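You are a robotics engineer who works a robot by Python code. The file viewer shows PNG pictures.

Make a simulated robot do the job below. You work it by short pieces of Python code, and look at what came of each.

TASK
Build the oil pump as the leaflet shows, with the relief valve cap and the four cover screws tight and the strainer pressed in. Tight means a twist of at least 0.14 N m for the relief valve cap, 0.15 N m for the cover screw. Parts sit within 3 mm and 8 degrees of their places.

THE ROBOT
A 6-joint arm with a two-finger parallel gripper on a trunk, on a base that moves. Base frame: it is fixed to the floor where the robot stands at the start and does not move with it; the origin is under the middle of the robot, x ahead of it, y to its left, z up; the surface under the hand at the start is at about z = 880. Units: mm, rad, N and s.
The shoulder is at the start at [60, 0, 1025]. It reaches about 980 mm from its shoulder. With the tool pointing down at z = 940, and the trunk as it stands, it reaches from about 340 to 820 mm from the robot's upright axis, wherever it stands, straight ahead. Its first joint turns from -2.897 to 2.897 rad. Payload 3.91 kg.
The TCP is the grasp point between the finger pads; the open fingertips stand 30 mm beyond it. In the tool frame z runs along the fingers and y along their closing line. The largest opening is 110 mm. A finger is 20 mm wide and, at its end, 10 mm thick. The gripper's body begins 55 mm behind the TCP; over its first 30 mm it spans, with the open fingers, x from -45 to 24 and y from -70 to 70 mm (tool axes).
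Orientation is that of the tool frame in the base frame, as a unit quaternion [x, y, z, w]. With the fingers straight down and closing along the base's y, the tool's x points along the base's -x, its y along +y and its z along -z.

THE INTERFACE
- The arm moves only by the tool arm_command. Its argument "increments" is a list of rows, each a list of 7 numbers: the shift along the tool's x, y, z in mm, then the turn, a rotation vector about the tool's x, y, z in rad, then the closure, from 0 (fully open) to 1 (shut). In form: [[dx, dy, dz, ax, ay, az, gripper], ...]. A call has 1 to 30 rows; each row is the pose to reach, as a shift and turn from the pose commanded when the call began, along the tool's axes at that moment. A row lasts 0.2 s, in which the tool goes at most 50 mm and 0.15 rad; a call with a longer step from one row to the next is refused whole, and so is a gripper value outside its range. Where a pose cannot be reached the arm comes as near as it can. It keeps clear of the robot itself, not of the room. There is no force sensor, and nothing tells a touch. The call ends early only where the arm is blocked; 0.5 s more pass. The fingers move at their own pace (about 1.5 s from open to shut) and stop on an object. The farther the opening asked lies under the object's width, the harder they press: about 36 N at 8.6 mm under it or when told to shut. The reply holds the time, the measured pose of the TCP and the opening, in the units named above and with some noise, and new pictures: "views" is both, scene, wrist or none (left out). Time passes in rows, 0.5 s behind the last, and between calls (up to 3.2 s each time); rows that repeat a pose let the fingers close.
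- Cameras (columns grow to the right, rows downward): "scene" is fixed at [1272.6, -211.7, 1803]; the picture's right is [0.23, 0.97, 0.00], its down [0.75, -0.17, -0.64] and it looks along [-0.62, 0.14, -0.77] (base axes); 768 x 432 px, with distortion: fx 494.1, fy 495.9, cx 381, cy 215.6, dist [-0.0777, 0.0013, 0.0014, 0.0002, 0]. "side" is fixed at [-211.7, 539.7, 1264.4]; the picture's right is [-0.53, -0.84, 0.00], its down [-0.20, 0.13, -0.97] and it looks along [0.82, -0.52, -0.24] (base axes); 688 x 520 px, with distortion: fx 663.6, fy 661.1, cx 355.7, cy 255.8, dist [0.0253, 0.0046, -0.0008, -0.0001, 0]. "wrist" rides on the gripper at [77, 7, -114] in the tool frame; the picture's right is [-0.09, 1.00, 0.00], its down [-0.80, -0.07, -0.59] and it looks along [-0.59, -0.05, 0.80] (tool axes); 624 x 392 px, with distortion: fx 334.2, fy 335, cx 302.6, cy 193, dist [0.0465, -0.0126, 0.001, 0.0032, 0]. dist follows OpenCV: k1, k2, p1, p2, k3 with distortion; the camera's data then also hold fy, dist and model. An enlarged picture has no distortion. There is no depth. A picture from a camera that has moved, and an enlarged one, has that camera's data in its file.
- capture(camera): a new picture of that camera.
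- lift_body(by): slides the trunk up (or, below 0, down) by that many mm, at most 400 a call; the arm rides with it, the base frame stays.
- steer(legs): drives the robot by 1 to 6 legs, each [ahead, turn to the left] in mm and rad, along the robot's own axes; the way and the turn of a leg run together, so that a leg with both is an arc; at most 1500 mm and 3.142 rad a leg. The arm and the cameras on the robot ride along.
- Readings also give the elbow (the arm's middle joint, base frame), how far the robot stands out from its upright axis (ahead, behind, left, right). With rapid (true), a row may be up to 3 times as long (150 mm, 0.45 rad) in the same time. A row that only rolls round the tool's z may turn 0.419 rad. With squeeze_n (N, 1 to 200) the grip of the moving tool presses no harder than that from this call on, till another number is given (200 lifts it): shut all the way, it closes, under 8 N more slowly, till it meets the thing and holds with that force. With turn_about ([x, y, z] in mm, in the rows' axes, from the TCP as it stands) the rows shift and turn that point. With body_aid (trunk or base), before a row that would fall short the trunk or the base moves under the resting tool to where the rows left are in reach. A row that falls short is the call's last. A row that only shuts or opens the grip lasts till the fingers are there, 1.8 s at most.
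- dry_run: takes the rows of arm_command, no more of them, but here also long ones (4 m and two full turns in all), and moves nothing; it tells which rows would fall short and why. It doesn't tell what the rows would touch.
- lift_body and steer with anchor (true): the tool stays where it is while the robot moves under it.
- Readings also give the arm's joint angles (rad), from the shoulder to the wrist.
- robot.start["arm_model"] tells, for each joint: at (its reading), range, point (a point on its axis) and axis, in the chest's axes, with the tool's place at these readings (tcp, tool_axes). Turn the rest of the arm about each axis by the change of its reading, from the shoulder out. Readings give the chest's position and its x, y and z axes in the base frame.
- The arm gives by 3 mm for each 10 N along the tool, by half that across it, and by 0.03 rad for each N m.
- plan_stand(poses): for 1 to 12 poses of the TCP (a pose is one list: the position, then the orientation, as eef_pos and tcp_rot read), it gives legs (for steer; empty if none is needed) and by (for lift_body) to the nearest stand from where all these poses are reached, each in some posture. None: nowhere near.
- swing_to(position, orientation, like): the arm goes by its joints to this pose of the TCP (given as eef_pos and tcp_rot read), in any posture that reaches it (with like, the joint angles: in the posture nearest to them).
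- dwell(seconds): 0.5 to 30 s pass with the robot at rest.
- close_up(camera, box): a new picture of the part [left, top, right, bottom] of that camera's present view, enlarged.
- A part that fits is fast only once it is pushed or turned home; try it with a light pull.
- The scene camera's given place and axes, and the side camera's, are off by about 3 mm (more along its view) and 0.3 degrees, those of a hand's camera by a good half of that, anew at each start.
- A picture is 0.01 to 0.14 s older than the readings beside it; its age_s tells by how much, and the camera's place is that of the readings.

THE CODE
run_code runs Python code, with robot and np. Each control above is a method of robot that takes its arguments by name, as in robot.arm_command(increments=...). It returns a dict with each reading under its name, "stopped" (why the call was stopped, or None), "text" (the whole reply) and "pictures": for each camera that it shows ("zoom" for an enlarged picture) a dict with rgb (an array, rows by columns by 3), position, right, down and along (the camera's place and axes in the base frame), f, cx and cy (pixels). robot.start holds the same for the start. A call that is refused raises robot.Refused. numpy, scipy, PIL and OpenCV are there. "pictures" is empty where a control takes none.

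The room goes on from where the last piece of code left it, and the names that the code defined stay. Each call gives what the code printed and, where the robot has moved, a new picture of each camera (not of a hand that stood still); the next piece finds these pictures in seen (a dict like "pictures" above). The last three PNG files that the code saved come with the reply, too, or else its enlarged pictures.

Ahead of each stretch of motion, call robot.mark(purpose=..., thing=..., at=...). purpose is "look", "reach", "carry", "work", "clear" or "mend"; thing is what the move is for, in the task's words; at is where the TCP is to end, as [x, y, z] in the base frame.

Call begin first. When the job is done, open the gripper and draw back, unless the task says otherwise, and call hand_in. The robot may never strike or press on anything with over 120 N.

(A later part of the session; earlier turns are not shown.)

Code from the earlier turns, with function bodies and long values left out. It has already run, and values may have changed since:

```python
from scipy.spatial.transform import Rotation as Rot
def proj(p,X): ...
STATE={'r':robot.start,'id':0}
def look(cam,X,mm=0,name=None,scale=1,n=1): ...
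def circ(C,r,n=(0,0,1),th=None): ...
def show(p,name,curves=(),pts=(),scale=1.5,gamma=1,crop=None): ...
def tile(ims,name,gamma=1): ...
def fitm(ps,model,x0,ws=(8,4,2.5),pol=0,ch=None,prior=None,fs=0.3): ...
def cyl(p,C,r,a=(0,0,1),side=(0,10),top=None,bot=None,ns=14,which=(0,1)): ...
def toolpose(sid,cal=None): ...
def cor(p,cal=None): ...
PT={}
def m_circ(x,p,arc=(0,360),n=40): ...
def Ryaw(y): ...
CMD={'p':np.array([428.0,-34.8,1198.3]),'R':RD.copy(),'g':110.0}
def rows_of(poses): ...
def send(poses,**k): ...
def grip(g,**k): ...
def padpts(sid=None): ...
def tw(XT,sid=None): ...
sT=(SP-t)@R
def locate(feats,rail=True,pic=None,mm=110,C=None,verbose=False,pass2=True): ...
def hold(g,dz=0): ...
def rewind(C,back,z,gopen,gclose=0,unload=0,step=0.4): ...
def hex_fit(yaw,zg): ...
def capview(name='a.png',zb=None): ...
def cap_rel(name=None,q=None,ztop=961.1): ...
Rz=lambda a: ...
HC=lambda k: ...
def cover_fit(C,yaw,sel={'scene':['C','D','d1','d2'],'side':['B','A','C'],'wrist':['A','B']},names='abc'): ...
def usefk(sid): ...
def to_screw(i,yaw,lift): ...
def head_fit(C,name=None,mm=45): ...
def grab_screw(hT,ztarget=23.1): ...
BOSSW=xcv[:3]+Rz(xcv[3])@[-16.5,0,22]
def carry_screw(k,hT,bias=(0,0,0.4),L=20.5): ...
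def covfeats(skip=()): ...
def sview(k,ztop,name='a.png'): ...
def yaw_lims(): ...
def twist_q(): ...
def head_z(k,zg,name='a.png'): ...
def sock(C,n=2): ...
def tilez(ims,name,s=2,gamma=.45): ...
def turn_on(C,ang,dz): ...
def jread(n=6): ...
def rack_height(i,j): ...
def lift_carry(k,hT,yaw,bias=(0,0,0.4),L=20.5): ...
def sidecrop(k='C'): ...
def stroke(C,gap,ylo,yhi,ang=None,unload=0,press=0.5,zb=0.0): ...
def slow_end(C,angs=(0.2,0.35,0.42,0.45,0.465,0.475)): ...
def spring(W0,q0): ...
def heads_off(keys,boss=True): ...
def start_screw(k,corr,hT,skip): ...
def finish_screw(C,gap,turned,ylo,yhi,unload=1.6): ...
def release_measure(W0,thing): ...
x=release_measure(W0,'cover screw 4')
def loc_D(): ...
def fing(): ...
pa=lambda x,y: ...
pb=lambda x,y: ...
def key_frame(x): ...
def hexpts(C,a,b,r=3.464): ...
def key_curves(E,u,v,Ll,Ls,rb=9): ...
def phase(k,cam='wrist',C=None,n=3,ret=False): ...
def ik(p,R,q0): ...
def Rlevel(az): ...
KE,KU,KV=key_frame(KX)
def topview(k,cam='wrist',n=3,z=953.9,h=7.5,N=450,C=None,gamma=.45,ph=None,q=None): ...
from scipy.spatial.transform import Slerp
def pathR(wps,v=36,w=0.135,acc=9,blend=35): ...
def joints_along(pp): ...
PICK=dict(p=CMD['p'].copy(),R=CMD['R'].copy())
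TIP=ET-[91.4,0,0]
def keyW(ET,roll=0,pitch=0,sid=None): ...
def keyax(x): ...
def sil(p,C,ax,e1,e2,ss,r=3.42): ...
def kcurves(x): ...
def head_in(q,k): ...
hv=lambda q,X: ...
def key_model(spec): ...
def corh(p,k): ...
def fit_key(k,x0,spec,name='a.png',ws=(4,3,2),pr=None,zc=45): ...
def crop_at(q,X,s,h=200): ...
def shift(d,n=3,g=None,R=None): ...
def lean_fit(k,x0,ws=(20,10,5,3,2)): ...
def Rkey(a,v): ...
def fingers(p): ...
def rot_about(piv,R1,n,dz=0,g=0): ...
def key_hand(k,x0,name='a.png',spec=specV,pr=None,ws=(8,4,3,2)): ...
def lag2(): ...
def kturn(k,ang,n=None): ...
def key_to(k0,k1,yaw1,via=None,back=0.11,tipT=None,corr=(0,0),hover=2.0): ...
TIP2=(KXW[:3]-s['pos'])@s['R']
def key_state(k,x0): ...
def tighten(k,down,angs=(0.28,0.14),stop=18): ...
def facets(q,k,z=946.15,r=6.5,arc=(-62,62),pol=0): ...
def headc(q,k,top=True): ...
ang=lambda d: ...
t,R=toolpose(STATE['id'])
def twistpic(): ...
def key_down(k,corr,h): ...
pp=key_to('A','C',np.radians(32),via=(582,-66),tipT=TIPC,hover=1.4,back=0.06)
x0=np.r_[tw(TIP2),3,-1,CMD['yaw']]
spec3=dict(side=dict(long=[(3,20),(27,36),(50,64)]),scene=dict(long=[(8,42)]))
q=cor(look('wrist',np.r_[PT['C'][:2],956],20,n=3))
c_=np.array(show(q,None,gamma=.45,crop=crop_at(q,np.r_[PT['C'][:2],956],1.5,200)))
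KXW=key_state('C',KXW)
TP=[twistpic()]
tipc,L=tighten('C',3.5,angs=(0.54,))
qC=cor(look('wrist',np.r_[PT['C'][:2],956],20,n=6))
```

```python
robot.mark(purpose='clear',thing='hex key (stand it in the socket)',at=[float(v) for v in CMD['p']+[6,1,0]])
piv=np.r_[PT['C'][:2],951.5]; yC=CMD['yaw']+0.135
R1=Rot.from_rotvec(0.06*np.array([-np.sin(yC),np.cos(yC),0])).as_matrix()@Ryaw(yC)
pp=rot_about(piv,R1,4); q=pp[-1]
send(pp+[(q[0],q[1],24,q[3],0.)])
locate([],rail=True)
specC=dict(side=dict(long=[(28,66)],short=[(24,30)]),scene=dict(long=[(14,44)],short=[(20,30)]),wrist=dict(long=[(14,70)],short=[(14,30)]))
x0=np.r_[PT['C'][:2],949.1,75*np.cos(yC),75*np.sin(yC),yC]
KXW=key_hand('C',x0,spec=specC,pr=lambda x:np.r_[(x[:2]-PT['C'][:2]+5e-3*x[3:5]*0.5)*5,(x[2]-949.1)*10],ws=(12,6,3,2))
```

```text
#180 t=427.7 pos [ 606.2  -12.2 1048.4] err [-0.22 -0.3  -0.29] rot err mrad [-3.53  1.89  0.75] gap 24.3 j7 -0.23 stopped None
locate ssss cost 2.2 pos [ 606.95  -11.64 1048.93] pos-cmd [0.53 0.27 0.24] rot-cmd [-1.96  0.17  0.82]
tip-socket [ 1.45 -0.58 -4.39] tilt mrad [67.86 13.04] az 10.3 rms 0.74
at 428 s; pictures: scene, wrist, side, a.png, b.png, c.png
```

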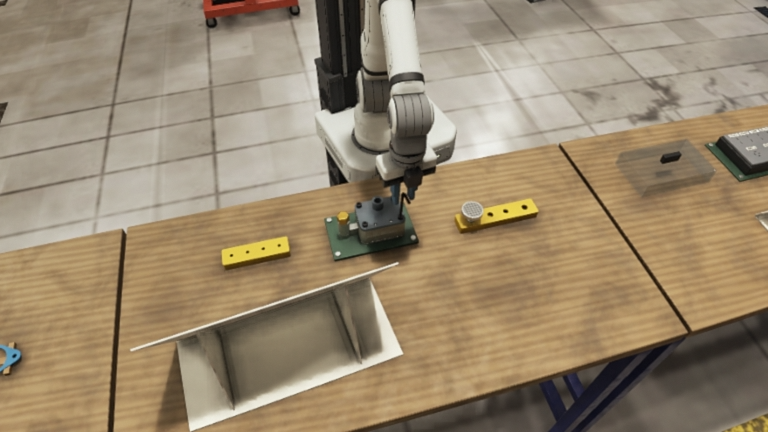

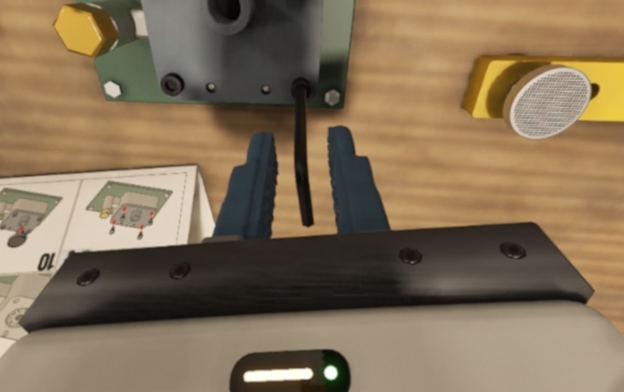

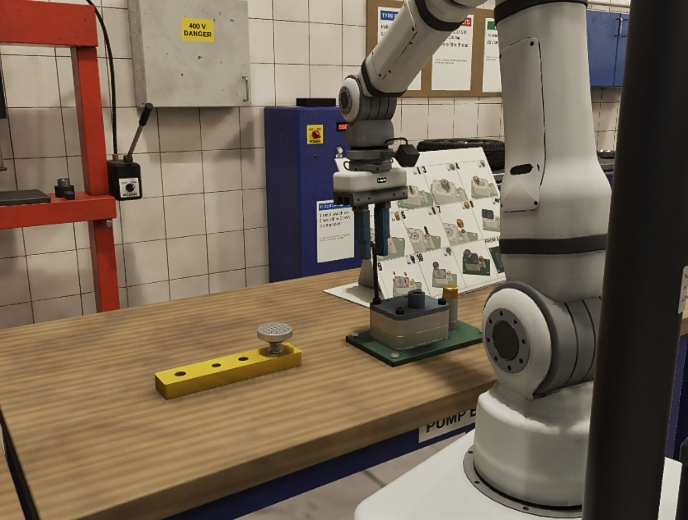

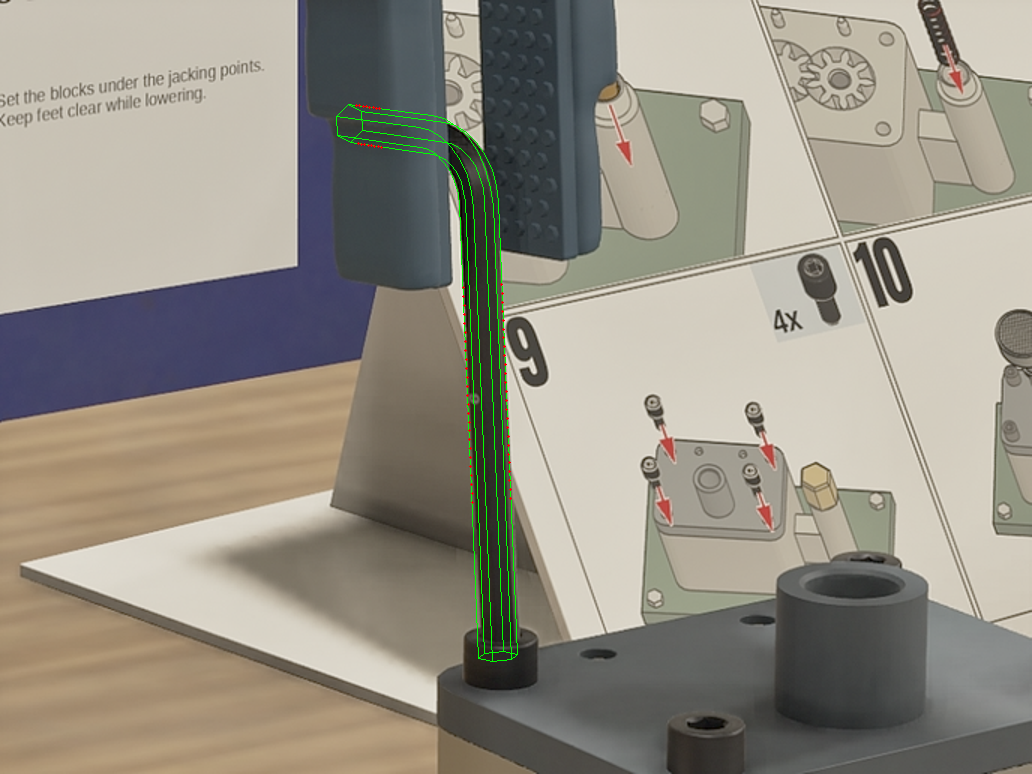

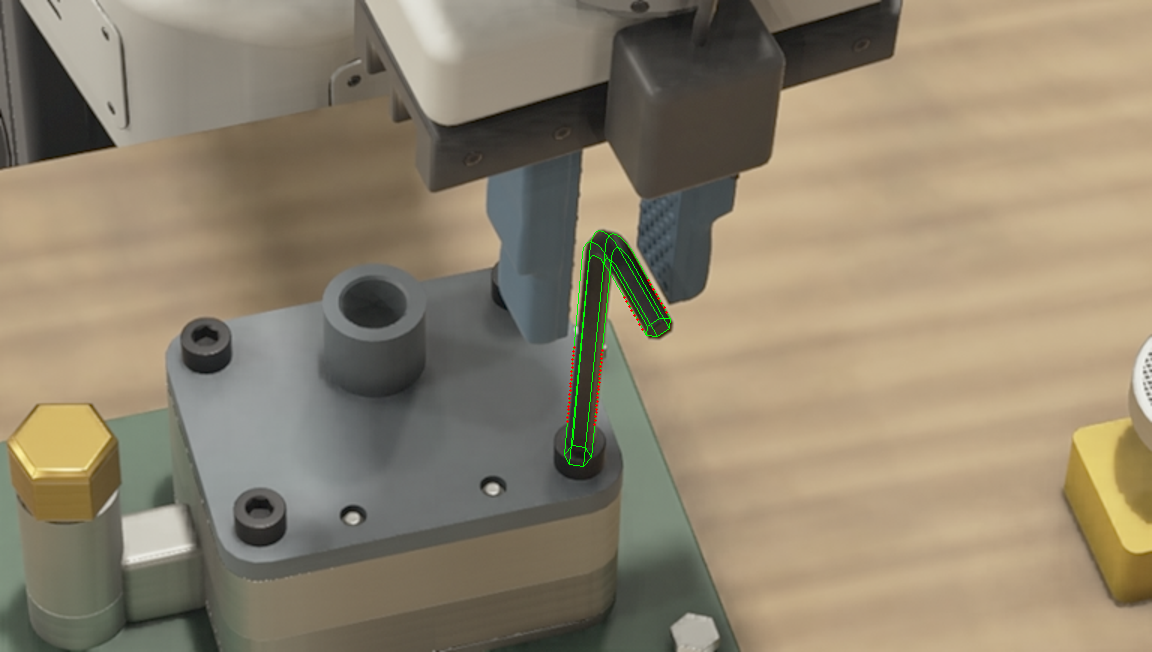

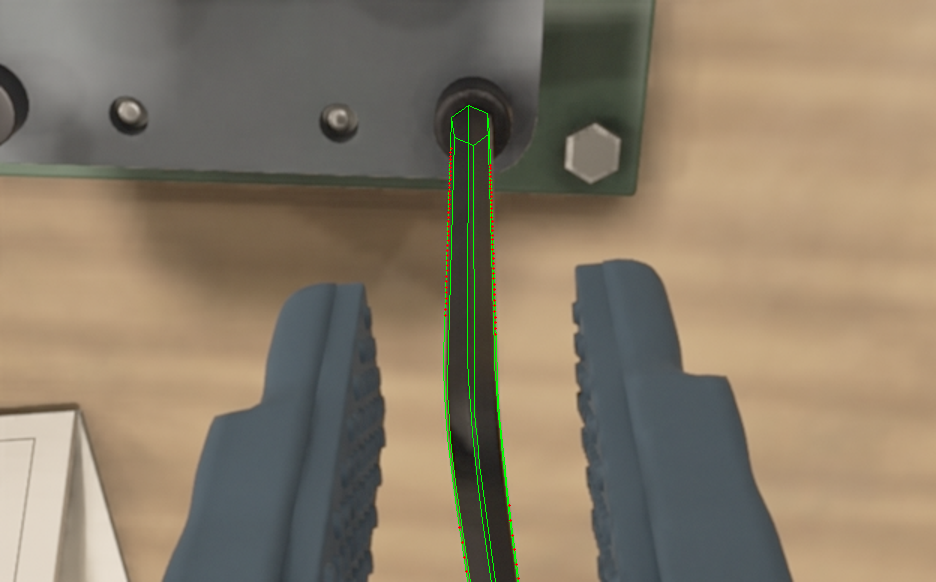

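```python
T,a,v,n=keyax(KXW); Ek=T+91.4*a; T=np.r_[PT['C'][:2]-0.2*v[:2],949.1]; a=(Ek-T)/np.linalg.norm(Ek-T); Ek=T+91.4*a
KXW=np.r_[T,a[:2]/a[2]*1e3,np.radians(10.0)]; T,a,v,n=keyax(KXW); print(Ek,KXW)
R3=np.stack([a,-v,np.cross(a,-v)],1); ET3=np.array([23.0,0,27.3]); G3=Ek-R3@ET3
mid=Slerp([0,1],Rot.from_matrix([CMD['R'],R3]))
pp=pathR([(CMD['p']+a*44,CMD['R'],26,14),(np.r_[Ek[:2]+[-4,44],1102],mid(0.42).as_matrix(),26),(G3-R3[:,2]*26+[0,0,8],R3,24,30),(G3,R3,22,8)],blend=20,w=0.145)
Q=joints_along(pp); KP=np.r_[T+np.outer(np.linspace(0,91.4,60),a),Ek+np.outer(np.linspace(0,32,20),v)]
cl=[round(float(np.min(np.linalg.norm(fingers(p)[:,None]-KP[None],axis=2))-3.5),1) for p in pp]; print(cl)
print('lowest',min(fingers(p)[:,2].min() for p in pp),'wrist',G3+R3@[0,0,-205])
d=robot.dry_run(increments=rows_of(pp)); print(d['text'][:200])
if min(cl)>4 and 'every row' in d['text']:
    robot.mark(purpose='reach',thing='hex key (regrip its long arm to put it back)',at=[float(v_) for v_ in G3])
    send(pp)
    qw=cor(look('wrist',Ek-15*a,60,n=2)); show(qw,'a.png',kcurves(KXW),pts=proj(qw,padpts()),gamma=.6)
    q=corh(look('side',Ek-35*a,n=2),'C'); show(q,'b.png',kcurves(KXW),pts=proj(q,padpts()),gamma=.6)
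    q=corh(look('scene',Ek-35*a,n=2),'C'); show(q,'c.png',kcurves(KXW),pts=proj(q,padpts()),gamma=.6,scale=3,crop=(800,200,1700,900))
```

```text
[ 603.98  -12.51 1040.17] [596.19 -13.14 949.1   85.47   6.98   0.17]
rows 25 min margin [2.52 1.5  0.27 1.62 0.3  2.57] max step [0.06 0.03 0.04 0.09 0.07 0.02]
[8.5, 9.0, 13.0, 21.9, 22.5, 23.2, 25.3, 28.6, 32.7, 37.2, 36.1, 30.7, 25.5, 20.8, 16.9, 14.5, 14.0, 14.3, 15.5, 17.3, 18.9, 14.9, 9.9, 7.8, 7.7]
lowest 967.1151100384111 wrist [ 561.68  216.09 1019.1 ]
every row is in reach
#181 t=434.0 pos [ 597.4   14.8 1018. ] err [0.12 0.58 0.53] rot err mrad [-4.21 -1.89  3.73] gap 22.3 j7 -0.405 stopped None
at 434 s; pictures: scene, wrist, side, a.png, b.png, c.png
```

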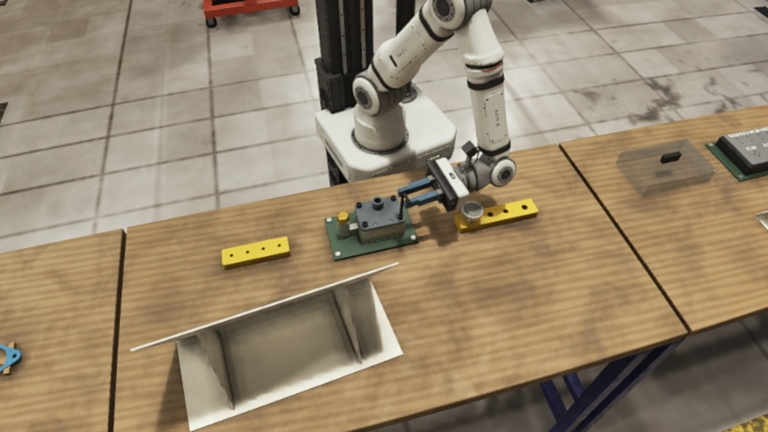

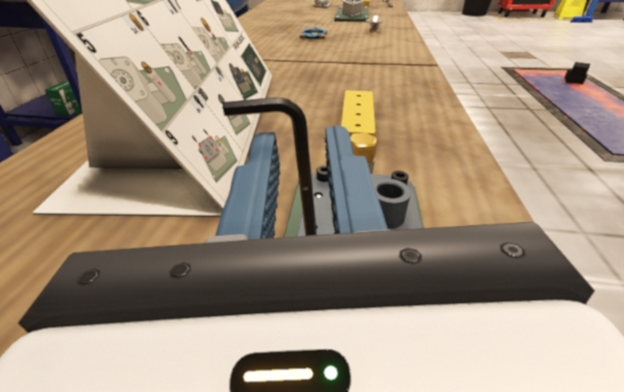

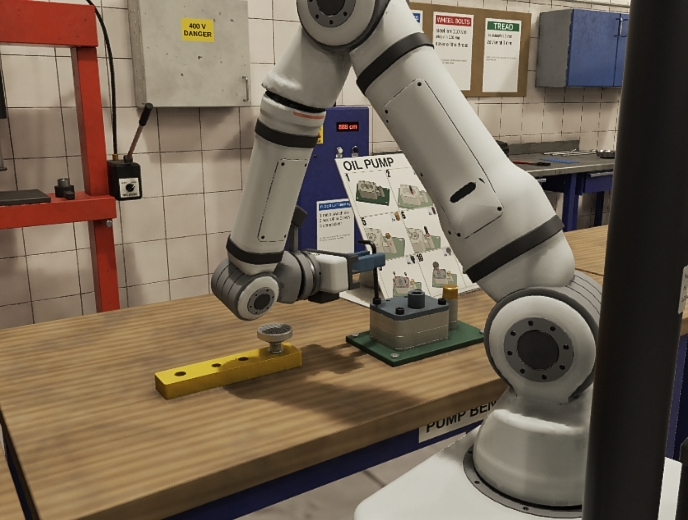

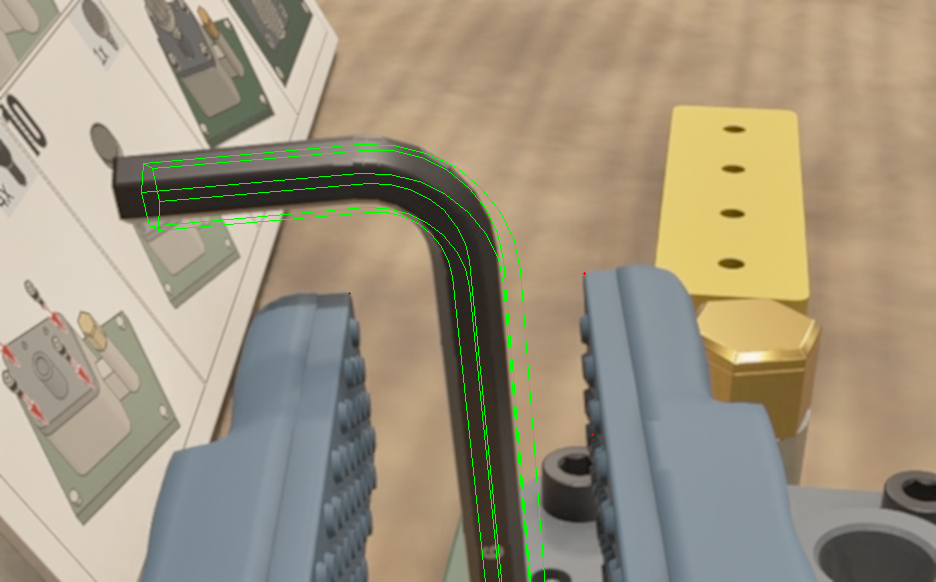

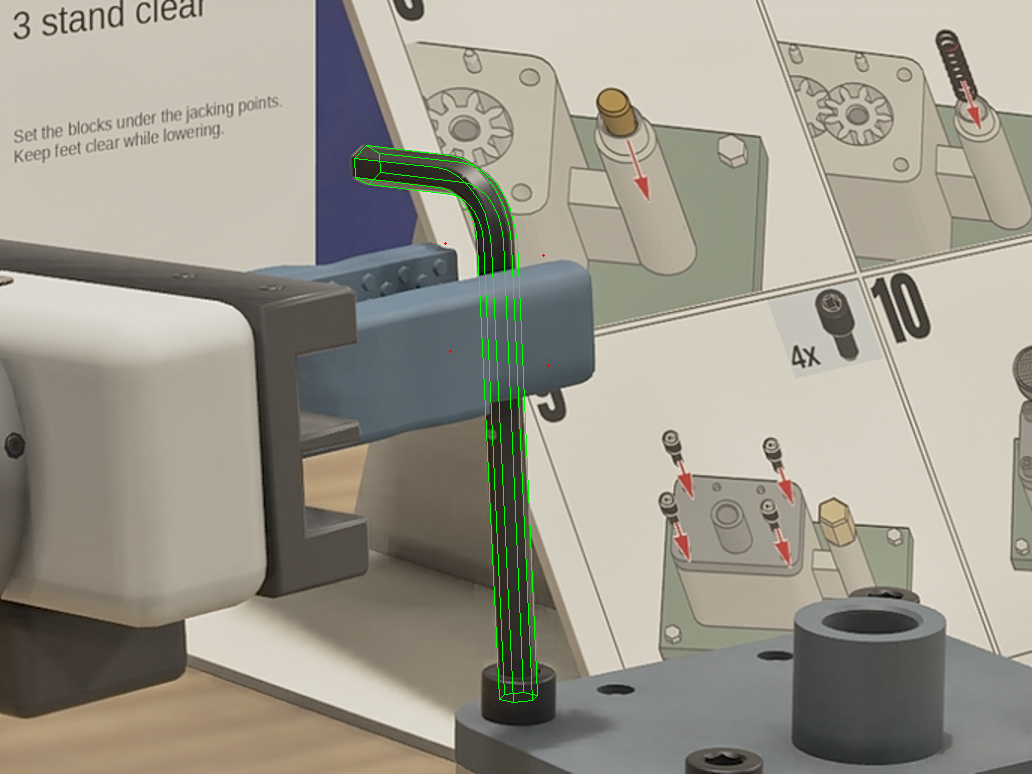

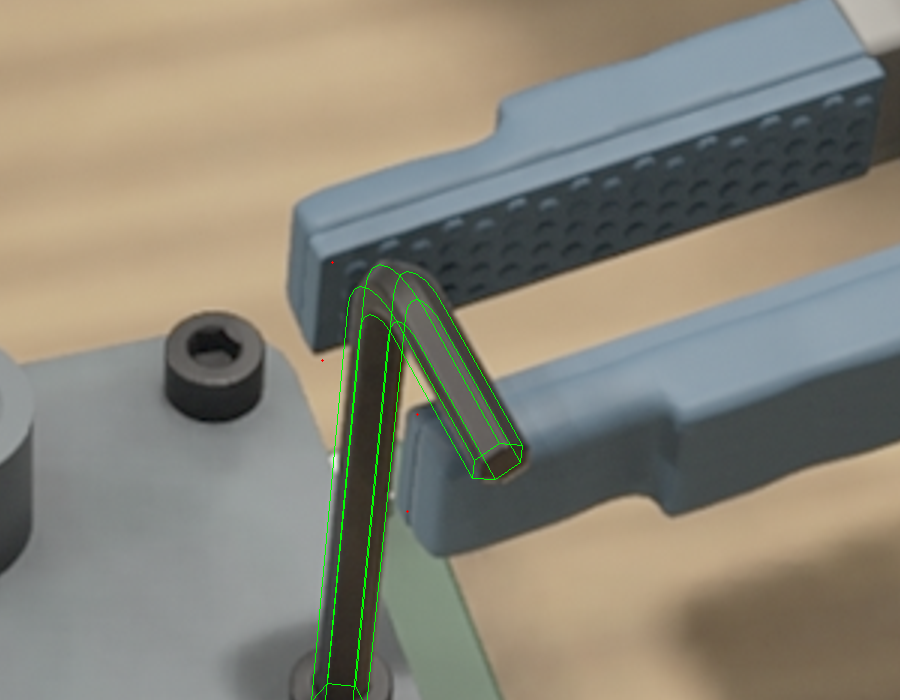

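```python
send([hold(0)])
if STATE['r']['finger_gap']>7.5: grip(0)
assert 4.5<STATE['r']['finger_gap']<7.2
piv=np.r_[PT['C'][:2],951.5]; Ru=Rlevel(np.radians(280)); pu=piv+Ru@CMD['R'].T@(CMD['p']-piv)
e=PICK['p']+[0,0,4.0]
robot.mark(purpose='carry',thing='hex key (back to its place)',at=[float(v_) for v_ in PICK['p']])
pp=pathR([(pu+[0,0,2],Ru,0,7),(pu+[2,2,32],Ru,0,10),(e+[0,0,45],PICK['R'],0,32),(e,PICK['R'],0,9)],blend=16)
Q=joints_along(pp)
for p in pp[::2]: print((p[0]+p[1]@TIP).round(0),'box',(p[0]+p[1]@[-45,0,-55]).round(0),'wrist',(p[0]+p[1]@[0,0,-205]).round(0))
d=robot.dry_run(increments=rows_of(pp[:30])); print(d['text'][:200])
assert 'every row' in d['text'] and len(pp)<=30
send(pp)
cs=key_curves(KE+[0,0,4],KU,KV,91.4,32.1,11)
q=cor(look('wrist',KE+25*KU,70,n=2)); show(q,'a.png',pts=proj(q,padpts()),gamma=.5)
q=cor(look('side',KE+30*KU,n=2)); show(q,'b.png',cs,pts=proj(q,padpts()),gamma=.6,scale=2,crop=(200,300,1100,650))
```

```text
#182 t=434.8 pos [ 597.3   14.7 1017.8] err [0.02 0.48 0.33] rot err mrad [-4.47  0.11  1.74] gap 5.7 j7 -0.407 stopped None
rows 27 min margin [2.6  1.5  0.26 1.62 0.31 2.23] max step [0.03 0.02 0.06 0.11 0.05 0.05]
[596. -13. 949.] box [584.  68. 973.] wrist [ 560.  216. 1019.]
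[596. -13. 952.] box [583.  68. 976.] wrist [ 557.  216. 1021.]
[598. -12. 970.] box [583.  69. 994.] wrist [ 557.  217. 1039.]
[608.  -2. 975.] box [ 596.   78. 1004.] wrist [ 573.  222. 1060.]
[631.  22. 961.] box [ 623.   95. 1005.] wrist [ 609.  228. 1087.]
[658.  48. 949.] box [ 653.  110. 1007.] wrist [ 645.  224. 1115.]
[686.  73. 940.] box [ 683.  122. 1010.] wrist [ 677.  211. 1139.]
[714.  96. 934.] box [ 712.  130. 1013.] wrist [ 705.  190. 1158.]
[744. 117. 932.] box [ 739.  134. 1015.] wrist [ 729.  163. 1169.]
[774. 135. 931.] box [ 765.  135. 1016.] wrist [ 747.  132. 1172.]
[797. 148. 931.] box [ 784.  133. 1015.] wrist [ 759.  105. 1167.]
[804. 151. 919.] box [ 790.  133. 1001.] wrist [ 762.   97. 1151.]
[804. 151. 901.] box [790. 133. 983.] wrist [ 762.   97. 1133.]
[804. 151. 887.] box [790. 133. 969.] wrist [ 762.   97. 1119.]
every row is in reach
#183 t=440.7 pos [760.5  99.2 913.5] err [-1.47  1.79 -0.7 ] rot err mrad [-5.34  1.86  3.73] gap 5.7 j7 -0.763 stopped None
at 441 s; pictures: scene, wrist, side, a.png, b.png
```

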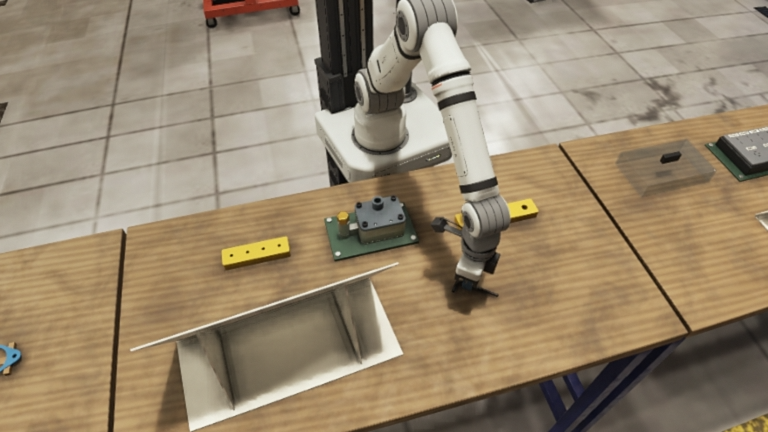

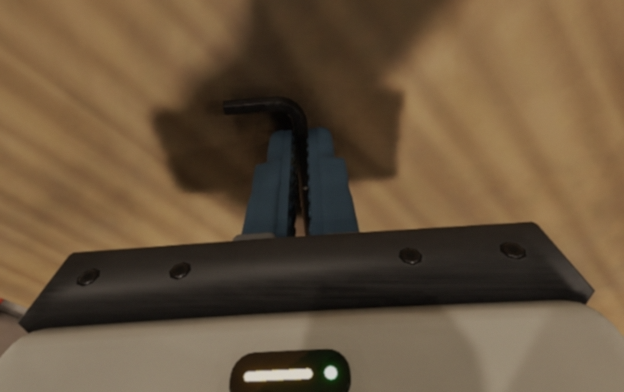

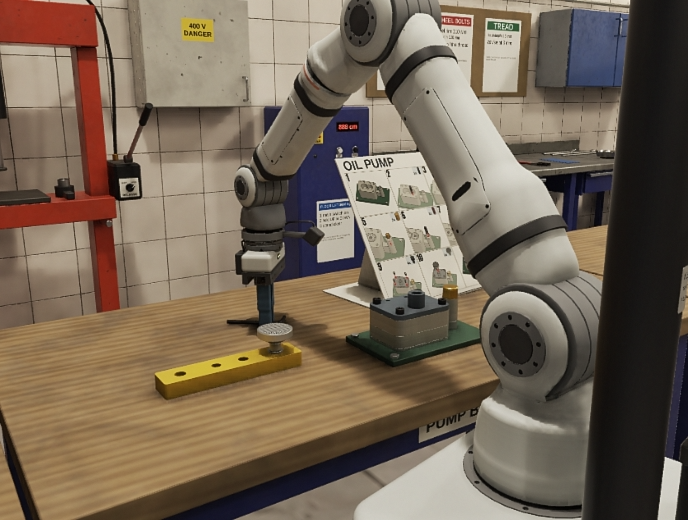

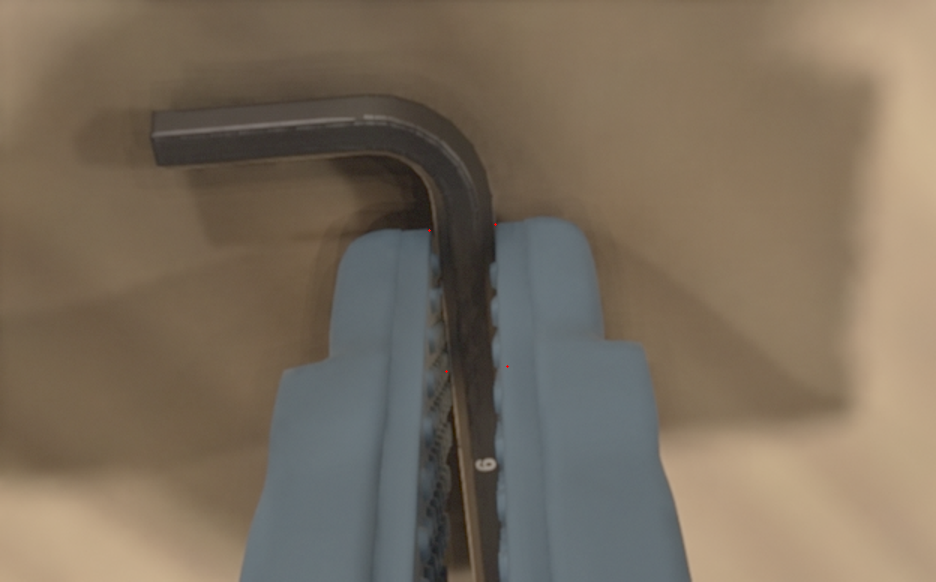

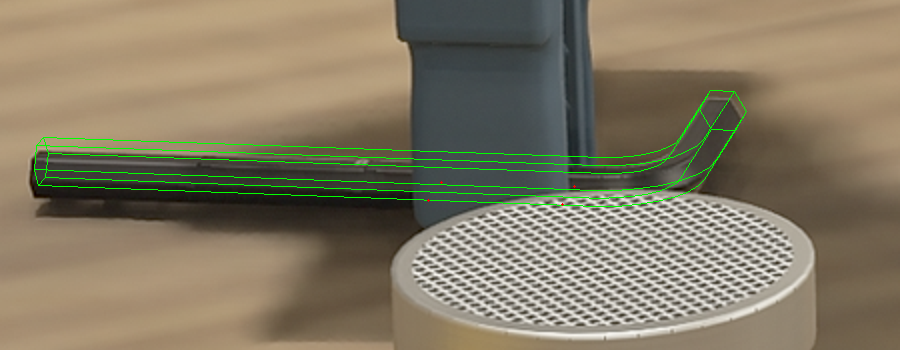

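```python
def m_str(x,p):
    C=np.r_[x[:2],x[2]]
    parts=[cyl(p,C,x[3],side=(1.5,9),top=(0.3,x[3]-0.4),bot=(x[4],x[3]-0.1)),cyl(p,np.r_[x[:2],902.05+3],x[5],side=(0.7,2.5),bot=(3,x[5]),ns=5),cyl(p,np.r_[x[:2],916],x[6],side=(1,6),ns=8)]
    return tuple(np.concatenate([q[i] for q in parts]) for i in range(3))
q=cor(look('side',[602,157.7,920],n=4))
XS,rms,e=fitm([q],m_str,[602,157.7,936,24,11,10.5,7.9],pol=0,ws=(8,4,2.5)); print(XS,rms)
show(q,'c.png',pts=proj(q,m_str(XS,q)[0]),gamma=.7,scale=2.5,crop=(500,350,1250,1000))
assert np.linalg.norm(XS[:2]-[602,157.7])<3
robot.mark(purpose='clear',thing='hex key',at=[float(v_) for v_ in PICK['p']])
send(shift([0,0,-3.1],2)+[hold(20,-3.1)])
GS=np.r_[XS[:2],XS[2]-15+30]; YS=0.75
robot.mark(purpose='reach',thing='strainer',at=[float(v_) for v_ in GS])
pp=pathR([(CMD['p']+[0,0,30],CMD['R'],24,14),(CMD['p']+[-25,10,84],CMD['R'],50,26),(GS+[0,0,42],Ryaw(YS),66,30),(GS,Ryaw(YS),64,9)],blend=24)
print([(p[0].round(0).tolist(),p[2]) for p in pp])
send(pp)
cs=key_curves(KE,KU,KV,91.4,32.1,11)
q=cor(look('scene',KE+30*KU,n=1)); show(q,'b.png',cs,gamma=.8)
q=cor(look('wrist',XS[:3],60,n=2)); show(q,'a.png',[circ(XS[:3],XS[3])],pts=proj(q,padpts()),gamma=.7)
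```

```text
[601.21 158.34 936.97  24.94  10.53   9.95   7.96] 0.3077582247331746
#184 t=441.7 pos [762.4  97.6 911.7] err [0.43 0.19 0.6 ] rot err mrad [-4.47  0.06  2.86] gap 20.0 j7 -0.763 stopped None
[([762.0, 97.0, 916.0], np.float64(20.687)), ([762.0, 97.0, 929.0], np.float64(22.358)), ([760.0, 98.0, 942.0], np.float64(25.433)), ([754.0, 101.0, 959.0], np.float64(32.801)), ([743.0, 105.0, 981.0], np.float64(43.396)), ([722.0, 113.0, 994.0], np.float64(51.462)), ([695.0, 123.0, 995.0], np.float64(54.942)), ([668.0, 133.0, 995.0], np.float64(58.135)), ([641.0, 143.0, 994.0], np.float64(61.306)), ([620.0, 151.0, 994.0], np.float64(63.835)), ([607.0, 156.0, 990.0], np.float64(65.175)), ([602.0, 158.0, 983.0], np.float64(65.359)), ([601.0, 158.0, 974.0], np.float64(65.071)), ([601.0, 158.0, 966.0], np.float64(64.658)), ([601.0, 158.0, 957.0], np.float64(64.244)), ([601.0, 158.0, 952.0], np.float64(64.0))]
#185 t=445.8 pos [600.5 158.5 952. ] err [-0.71  0.16  0.03] rot err mrad [-2.59  1.13  1.73] gap 64.2 j7 -0.41 stopped None
at 446 s; pictures: scene, wrist, side, c.png, b.png, a.png
```

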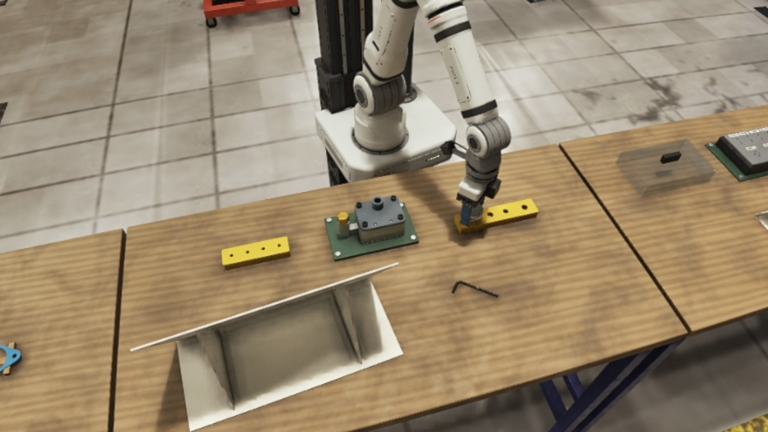

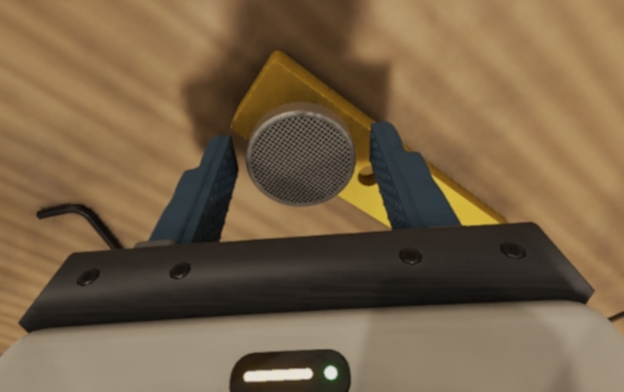

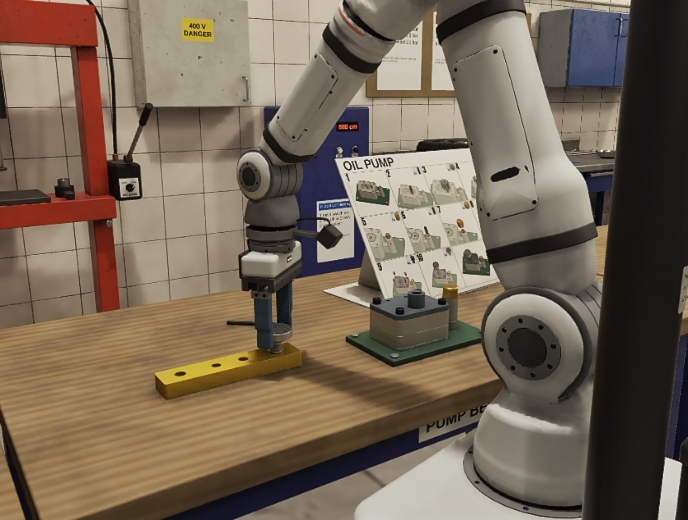

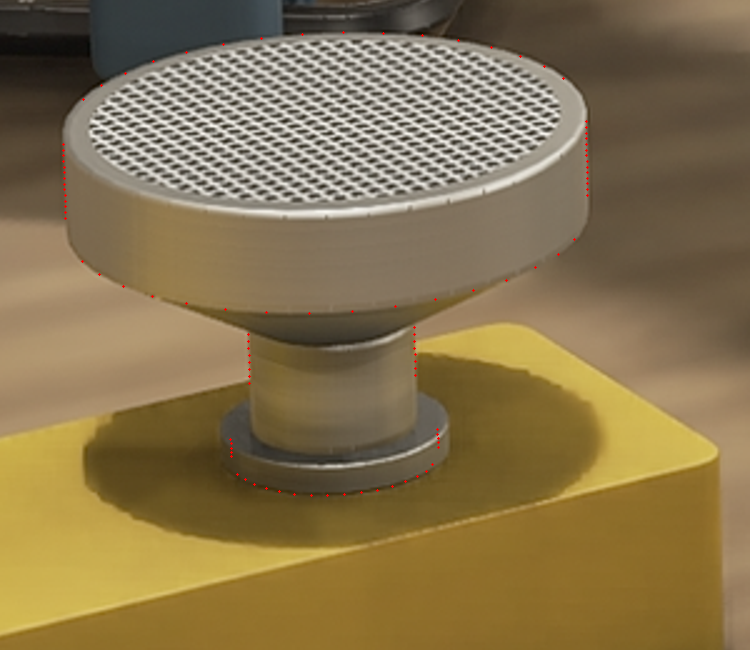

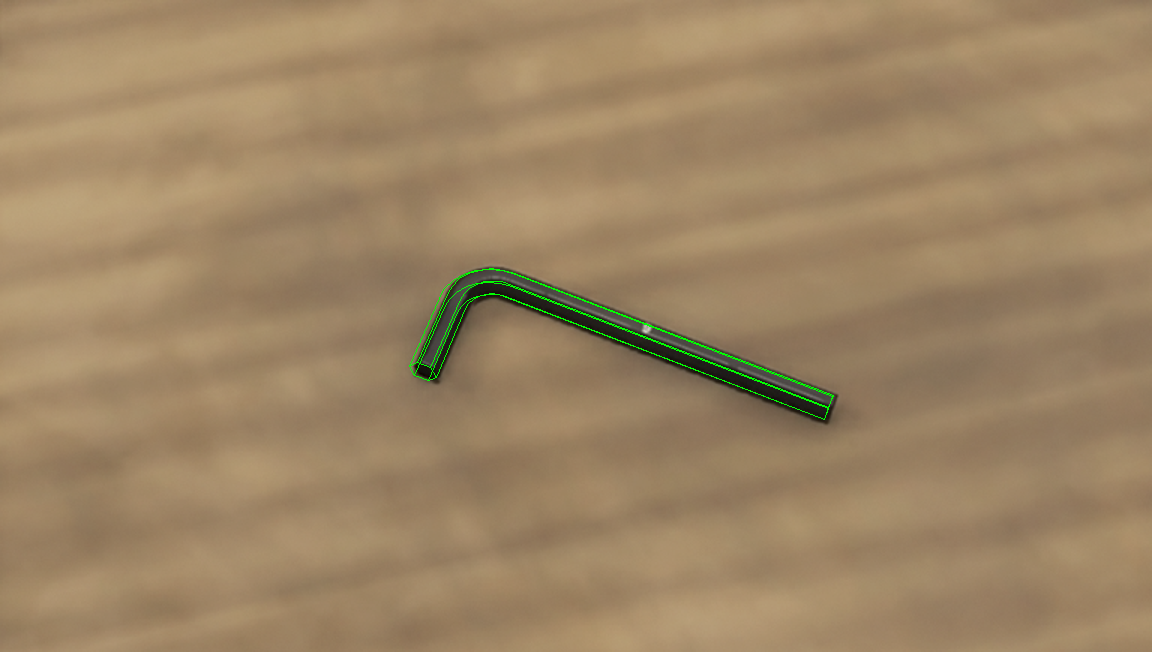

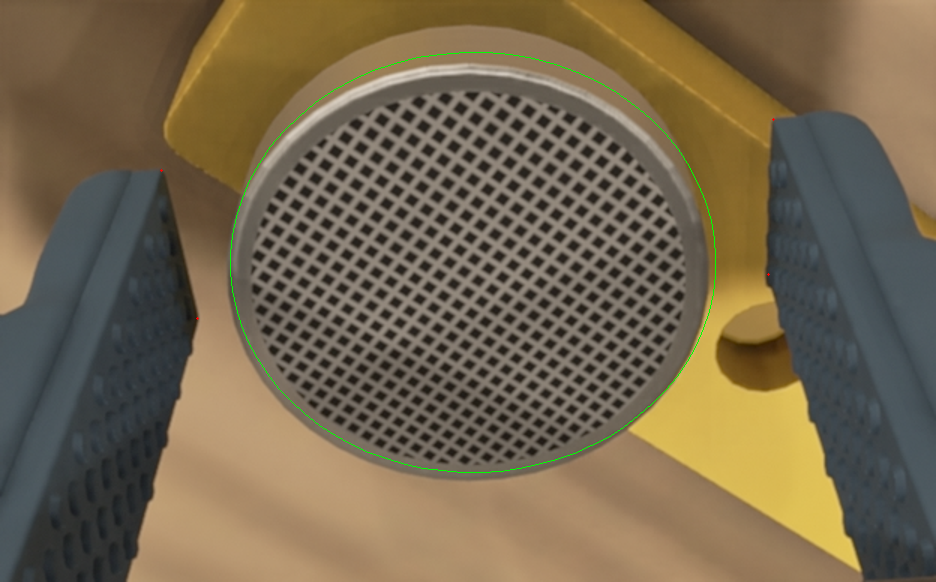

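```python
def m_head(x,p):
    C=x[:3]
    if p['cam']=='wrist':
        a_=m_circ(np.r_[C,x[4]],p); b_=cyl(p,C,x[3],side=None,top=(0.5,x[3]-0.2),bot=(10.3,x[3]-0.1))
        return tuple(np.concatenate([a_[i],b_[i]]) for i in range(3))[:3] if 0 else b_
    return cyl(p,C,x[3],side=(1.5,9),top=(0.3,x[3]-0.4),bot=(10.3,x[3]-0.1))
qw=cor(look('wrist',XS[:3],60,n=3))
q0=cor(look('side',[602,157.7,920],n=3))
m2=lambda x,p: m_head(np.r_[x[:2],936.7,x[2]],p)
x,rms,e=fitm([qw],m2,[XS[0]+0.8,XS[1]+0.5,25],pol=0,ws=(10,5,3,2)); print(x,rms)
t,R=toolpose(STATE['id']); sT=(np.r_[x[:2],936.7]-t)@R; print('in tool',sT,'tool z',t[2],CMD['p'])
show(qw,'a.png',pts=proj(qw,m2(x,qw)[0]),gamma=.7); show(q0,'b.png',[circ(np.r_[XS[:2],902.05],11)],pts=proj(q0,padpts()),gamma=.7,scale=2.5,crop=(400,200,1350,1000));
```

```text
Traceback (most recent call last):
  File "code160", line 10, in <module>
    x,rms,e=fitm([qw],m2,[XS[0]+0.8,XS[1]+0.5,25],pol=0,ws=(10,5,3,2)); print(x,rms)
            ~~~~^^^^^^^^^^^^^^^^^^^^^^^^^^^^^^^^^^^^^^^^^^^^^^^^^^^^^^
  File "code12", line 8, in fitm
    X,Nn,T=model(x,p); uv=proj(p,X); t=proj(p,X+0.01*T)-uv; t/=np.linalg.norm(t,axis=1)[:,None]
           ~~~~~^^^^^
  File "code160", line 9, in <lambda>
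    m2=lambda x,p: m_head(np.r_[x[:2],936.7,x[2]],p)
                   ~~~~~~^^^^^^^^^^^^^^^^^^^^^^^^^^^
  File "code160", line 4, in m_head
    a_=m_circ(np.r_[C,x[4]],p); b_=cyl(p,C,x[3],side=None,top=(0.5,x[3]-0.2),bot=(10.3,x[3]-0.1))
                      ~^^^
IndexError: index 4 is out of bounds for axis 0 with size 4
at 446 s; pictures: 1624_zoom.png, 1625_zoom.png, 1626_zoom.png
```

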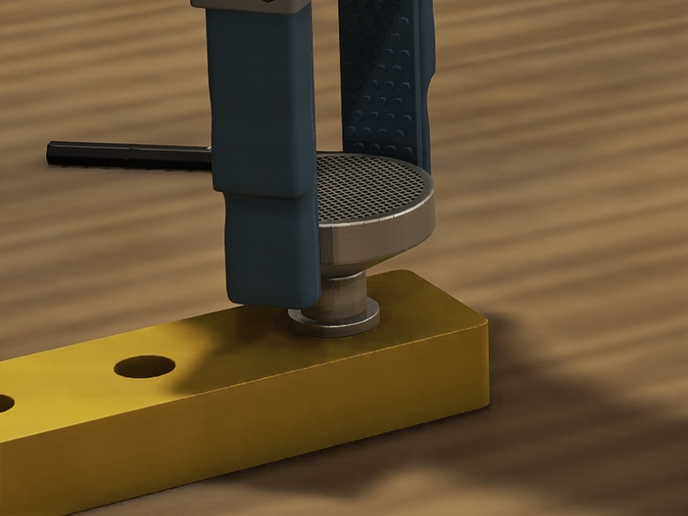

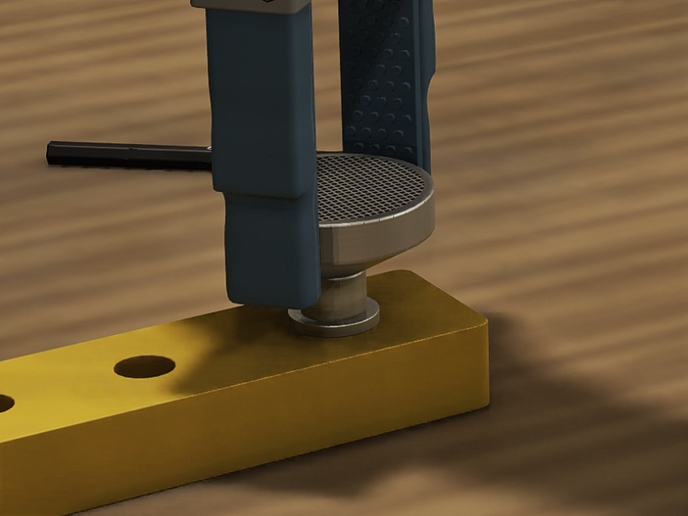

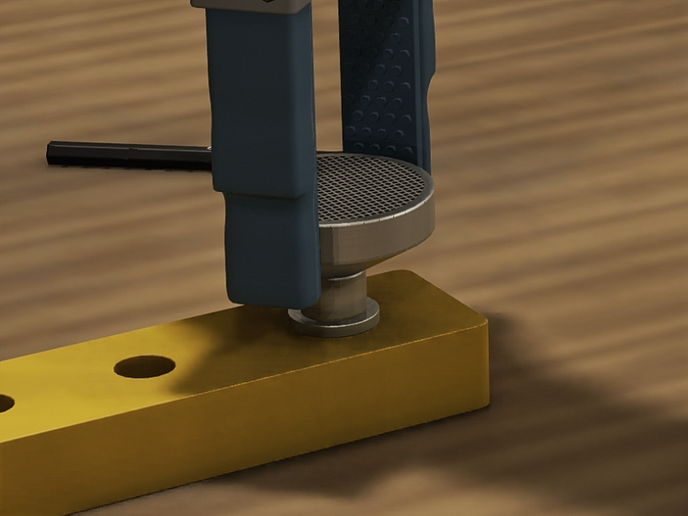

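```python
def str_fit(C,name=None):
    qw=cor(look('wrist',C,60,n=3)); z=C[2]
    m2=lambda x,p: cyl(p,np.r_[x[:2],z],x[2],side=None,top=(0.5,x[2]-0.2),bot=(10.3,x[2]-0.1))
    x,rms,e=fitm([qw],m2,[C[0],C[1],25],pol=0,ws=(10,5,3,2))
    t,R=toolpose(STATE['id']); sT=(np.r_[x[:2],z]-t)@R; print('strainer',x,'rms %.2f'%rms,'in tool',sT,'tool z',t[2],'cmd',CMD['p'])
    if name: show(qw,name,pts=proj(qw,m2(x,qw)[0]),gamma=.7)
    return np.r_[x[:2],z],sT
SW,sT=str_fit(np.r_[XS[0]+0.8,XS[1]+0.5,936.7],'a.png')
show(q0,'b.png',[circ(np.r_[SW[:2],902.05],11),circ(SW,25)],pts=proj(q0,padpts()),gamma=.7,scale=2.5,crop=(400,200,1350,1000));
```

```text
strainer [602.86 158.9   25.19] rms 0.06 in tool [-0.73 -0.58 15.85] tool z 952.5533382724864 cmd [601.21 158.34 951.97]
at 446 s; pictures: a.png, b.png
```

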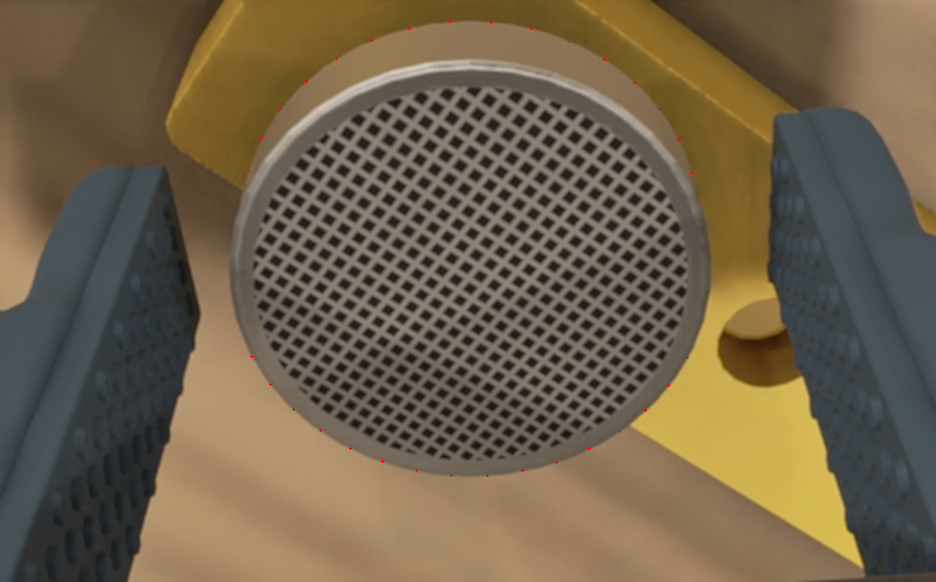

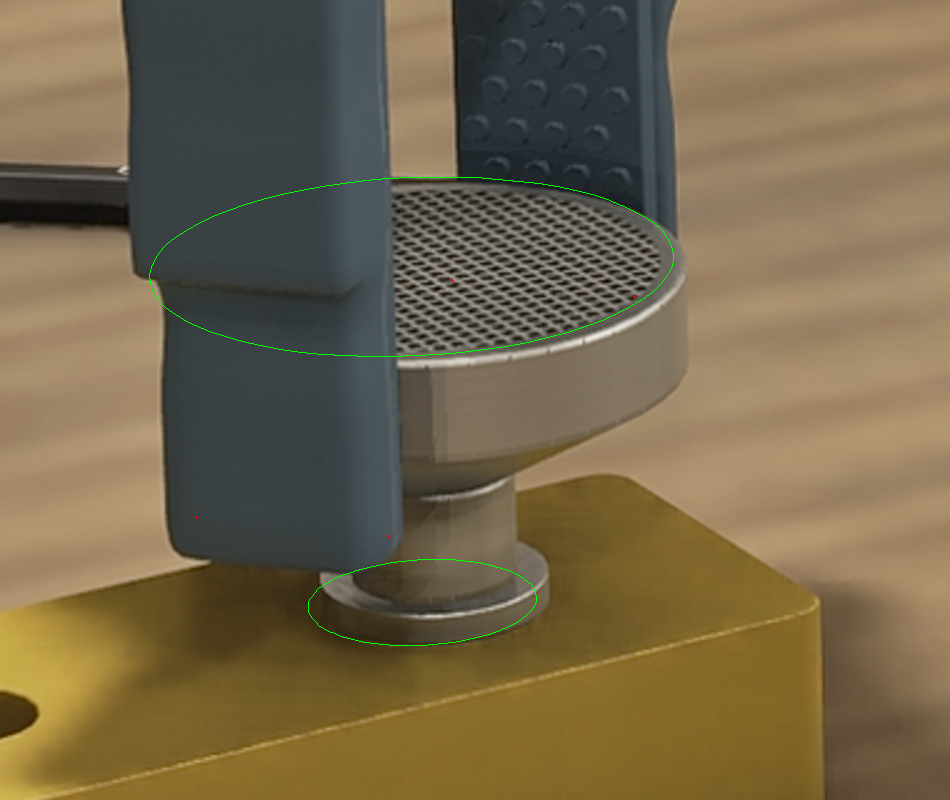

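```python
send([hold(0)])
if STATE['r']['finger_gap']>51.5: grip(0)
assert 47<STATE['r']['finger_gap']<51.5
SW,sT=str_fit(SW)
e=np.r_[BOSSW[:2]-(CMD['R']@np.r_[-0.5,0.05,0])[:2]-[0.3,0],968+23+50]
robot.mark(purpose='carry',thing='strainer',at=[float(v_) for v_ in e])
pp=pathR([(CMD['p']+[0,0,34],CMD['R'],0,7),(CMD['p']+[-6,-26,92],CMD['R'],0,22),(e+[3,14,8],CMD['R'],0,30),(e,CMD['R'],0,8)],blend=16)
print([p[0].round(0).tolist() for p in pp])
send(pp)
X=np.r_[BOSSW[:2],985]
qs=corh(look('side',X,n=4),'B'); qc=corh(look('scene',X,n=6),'B')
show(qs,'a.png',gamma=.7,scale=3,crop=(600,250,1450,1150)); show(qc,'b.png',gamma=.7,scale=4,crop=(1100,450,2000,1300));
```

```text
#186 t=446.8 pos [600.7 158.6 951.9] err [-0.51  0.26 -0.07] rot err mrad [-1.47  3.72  1.73] gap 48.4 j7 -0.41 stopped None
strainer [602.52 158.73  23.85] rms 0.49 in tool [ 0.5  -0.09 16.55] tool z 953.2493858233529 cmd [601.21 158.34 951.97]
[[601.0, 158.0, 957.0], [601.0, 158.0, 964.0], [601.0, 158.0, 971.0], [601.0, 158.0, 978.0], [601.0, 157.0, 984.0], [600.0, 154.0, 994.0], [599.0, 147.0, 1011.0], [597.0, 138.0, 1031.0], [593.0, 121.0, 1044.0], [586.0, 94.0, 1045.0], [580.0, 65.0, 1046.0], [573.0, 36.0, 1047.0], [566.0, 7.0, 1048.0], [560.0, -18.0, 1048.0], [556.0, -36.0, 1049.0], [554.0, -45.0, 1047.0], [553.0, -52.0, 1044.0], [552.0, -56.0, 1041.0]]
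#187 t=450.9 pos [ 550.5  -55.  1041.5] err [-1.52  0.97  0.5 ] rot err mrad [-2.59  1.13  1.73] gap 48.4 j7 -0.99 stopped None
at 451 s; pictures: scene, wrist, side, a.png, b.png
```

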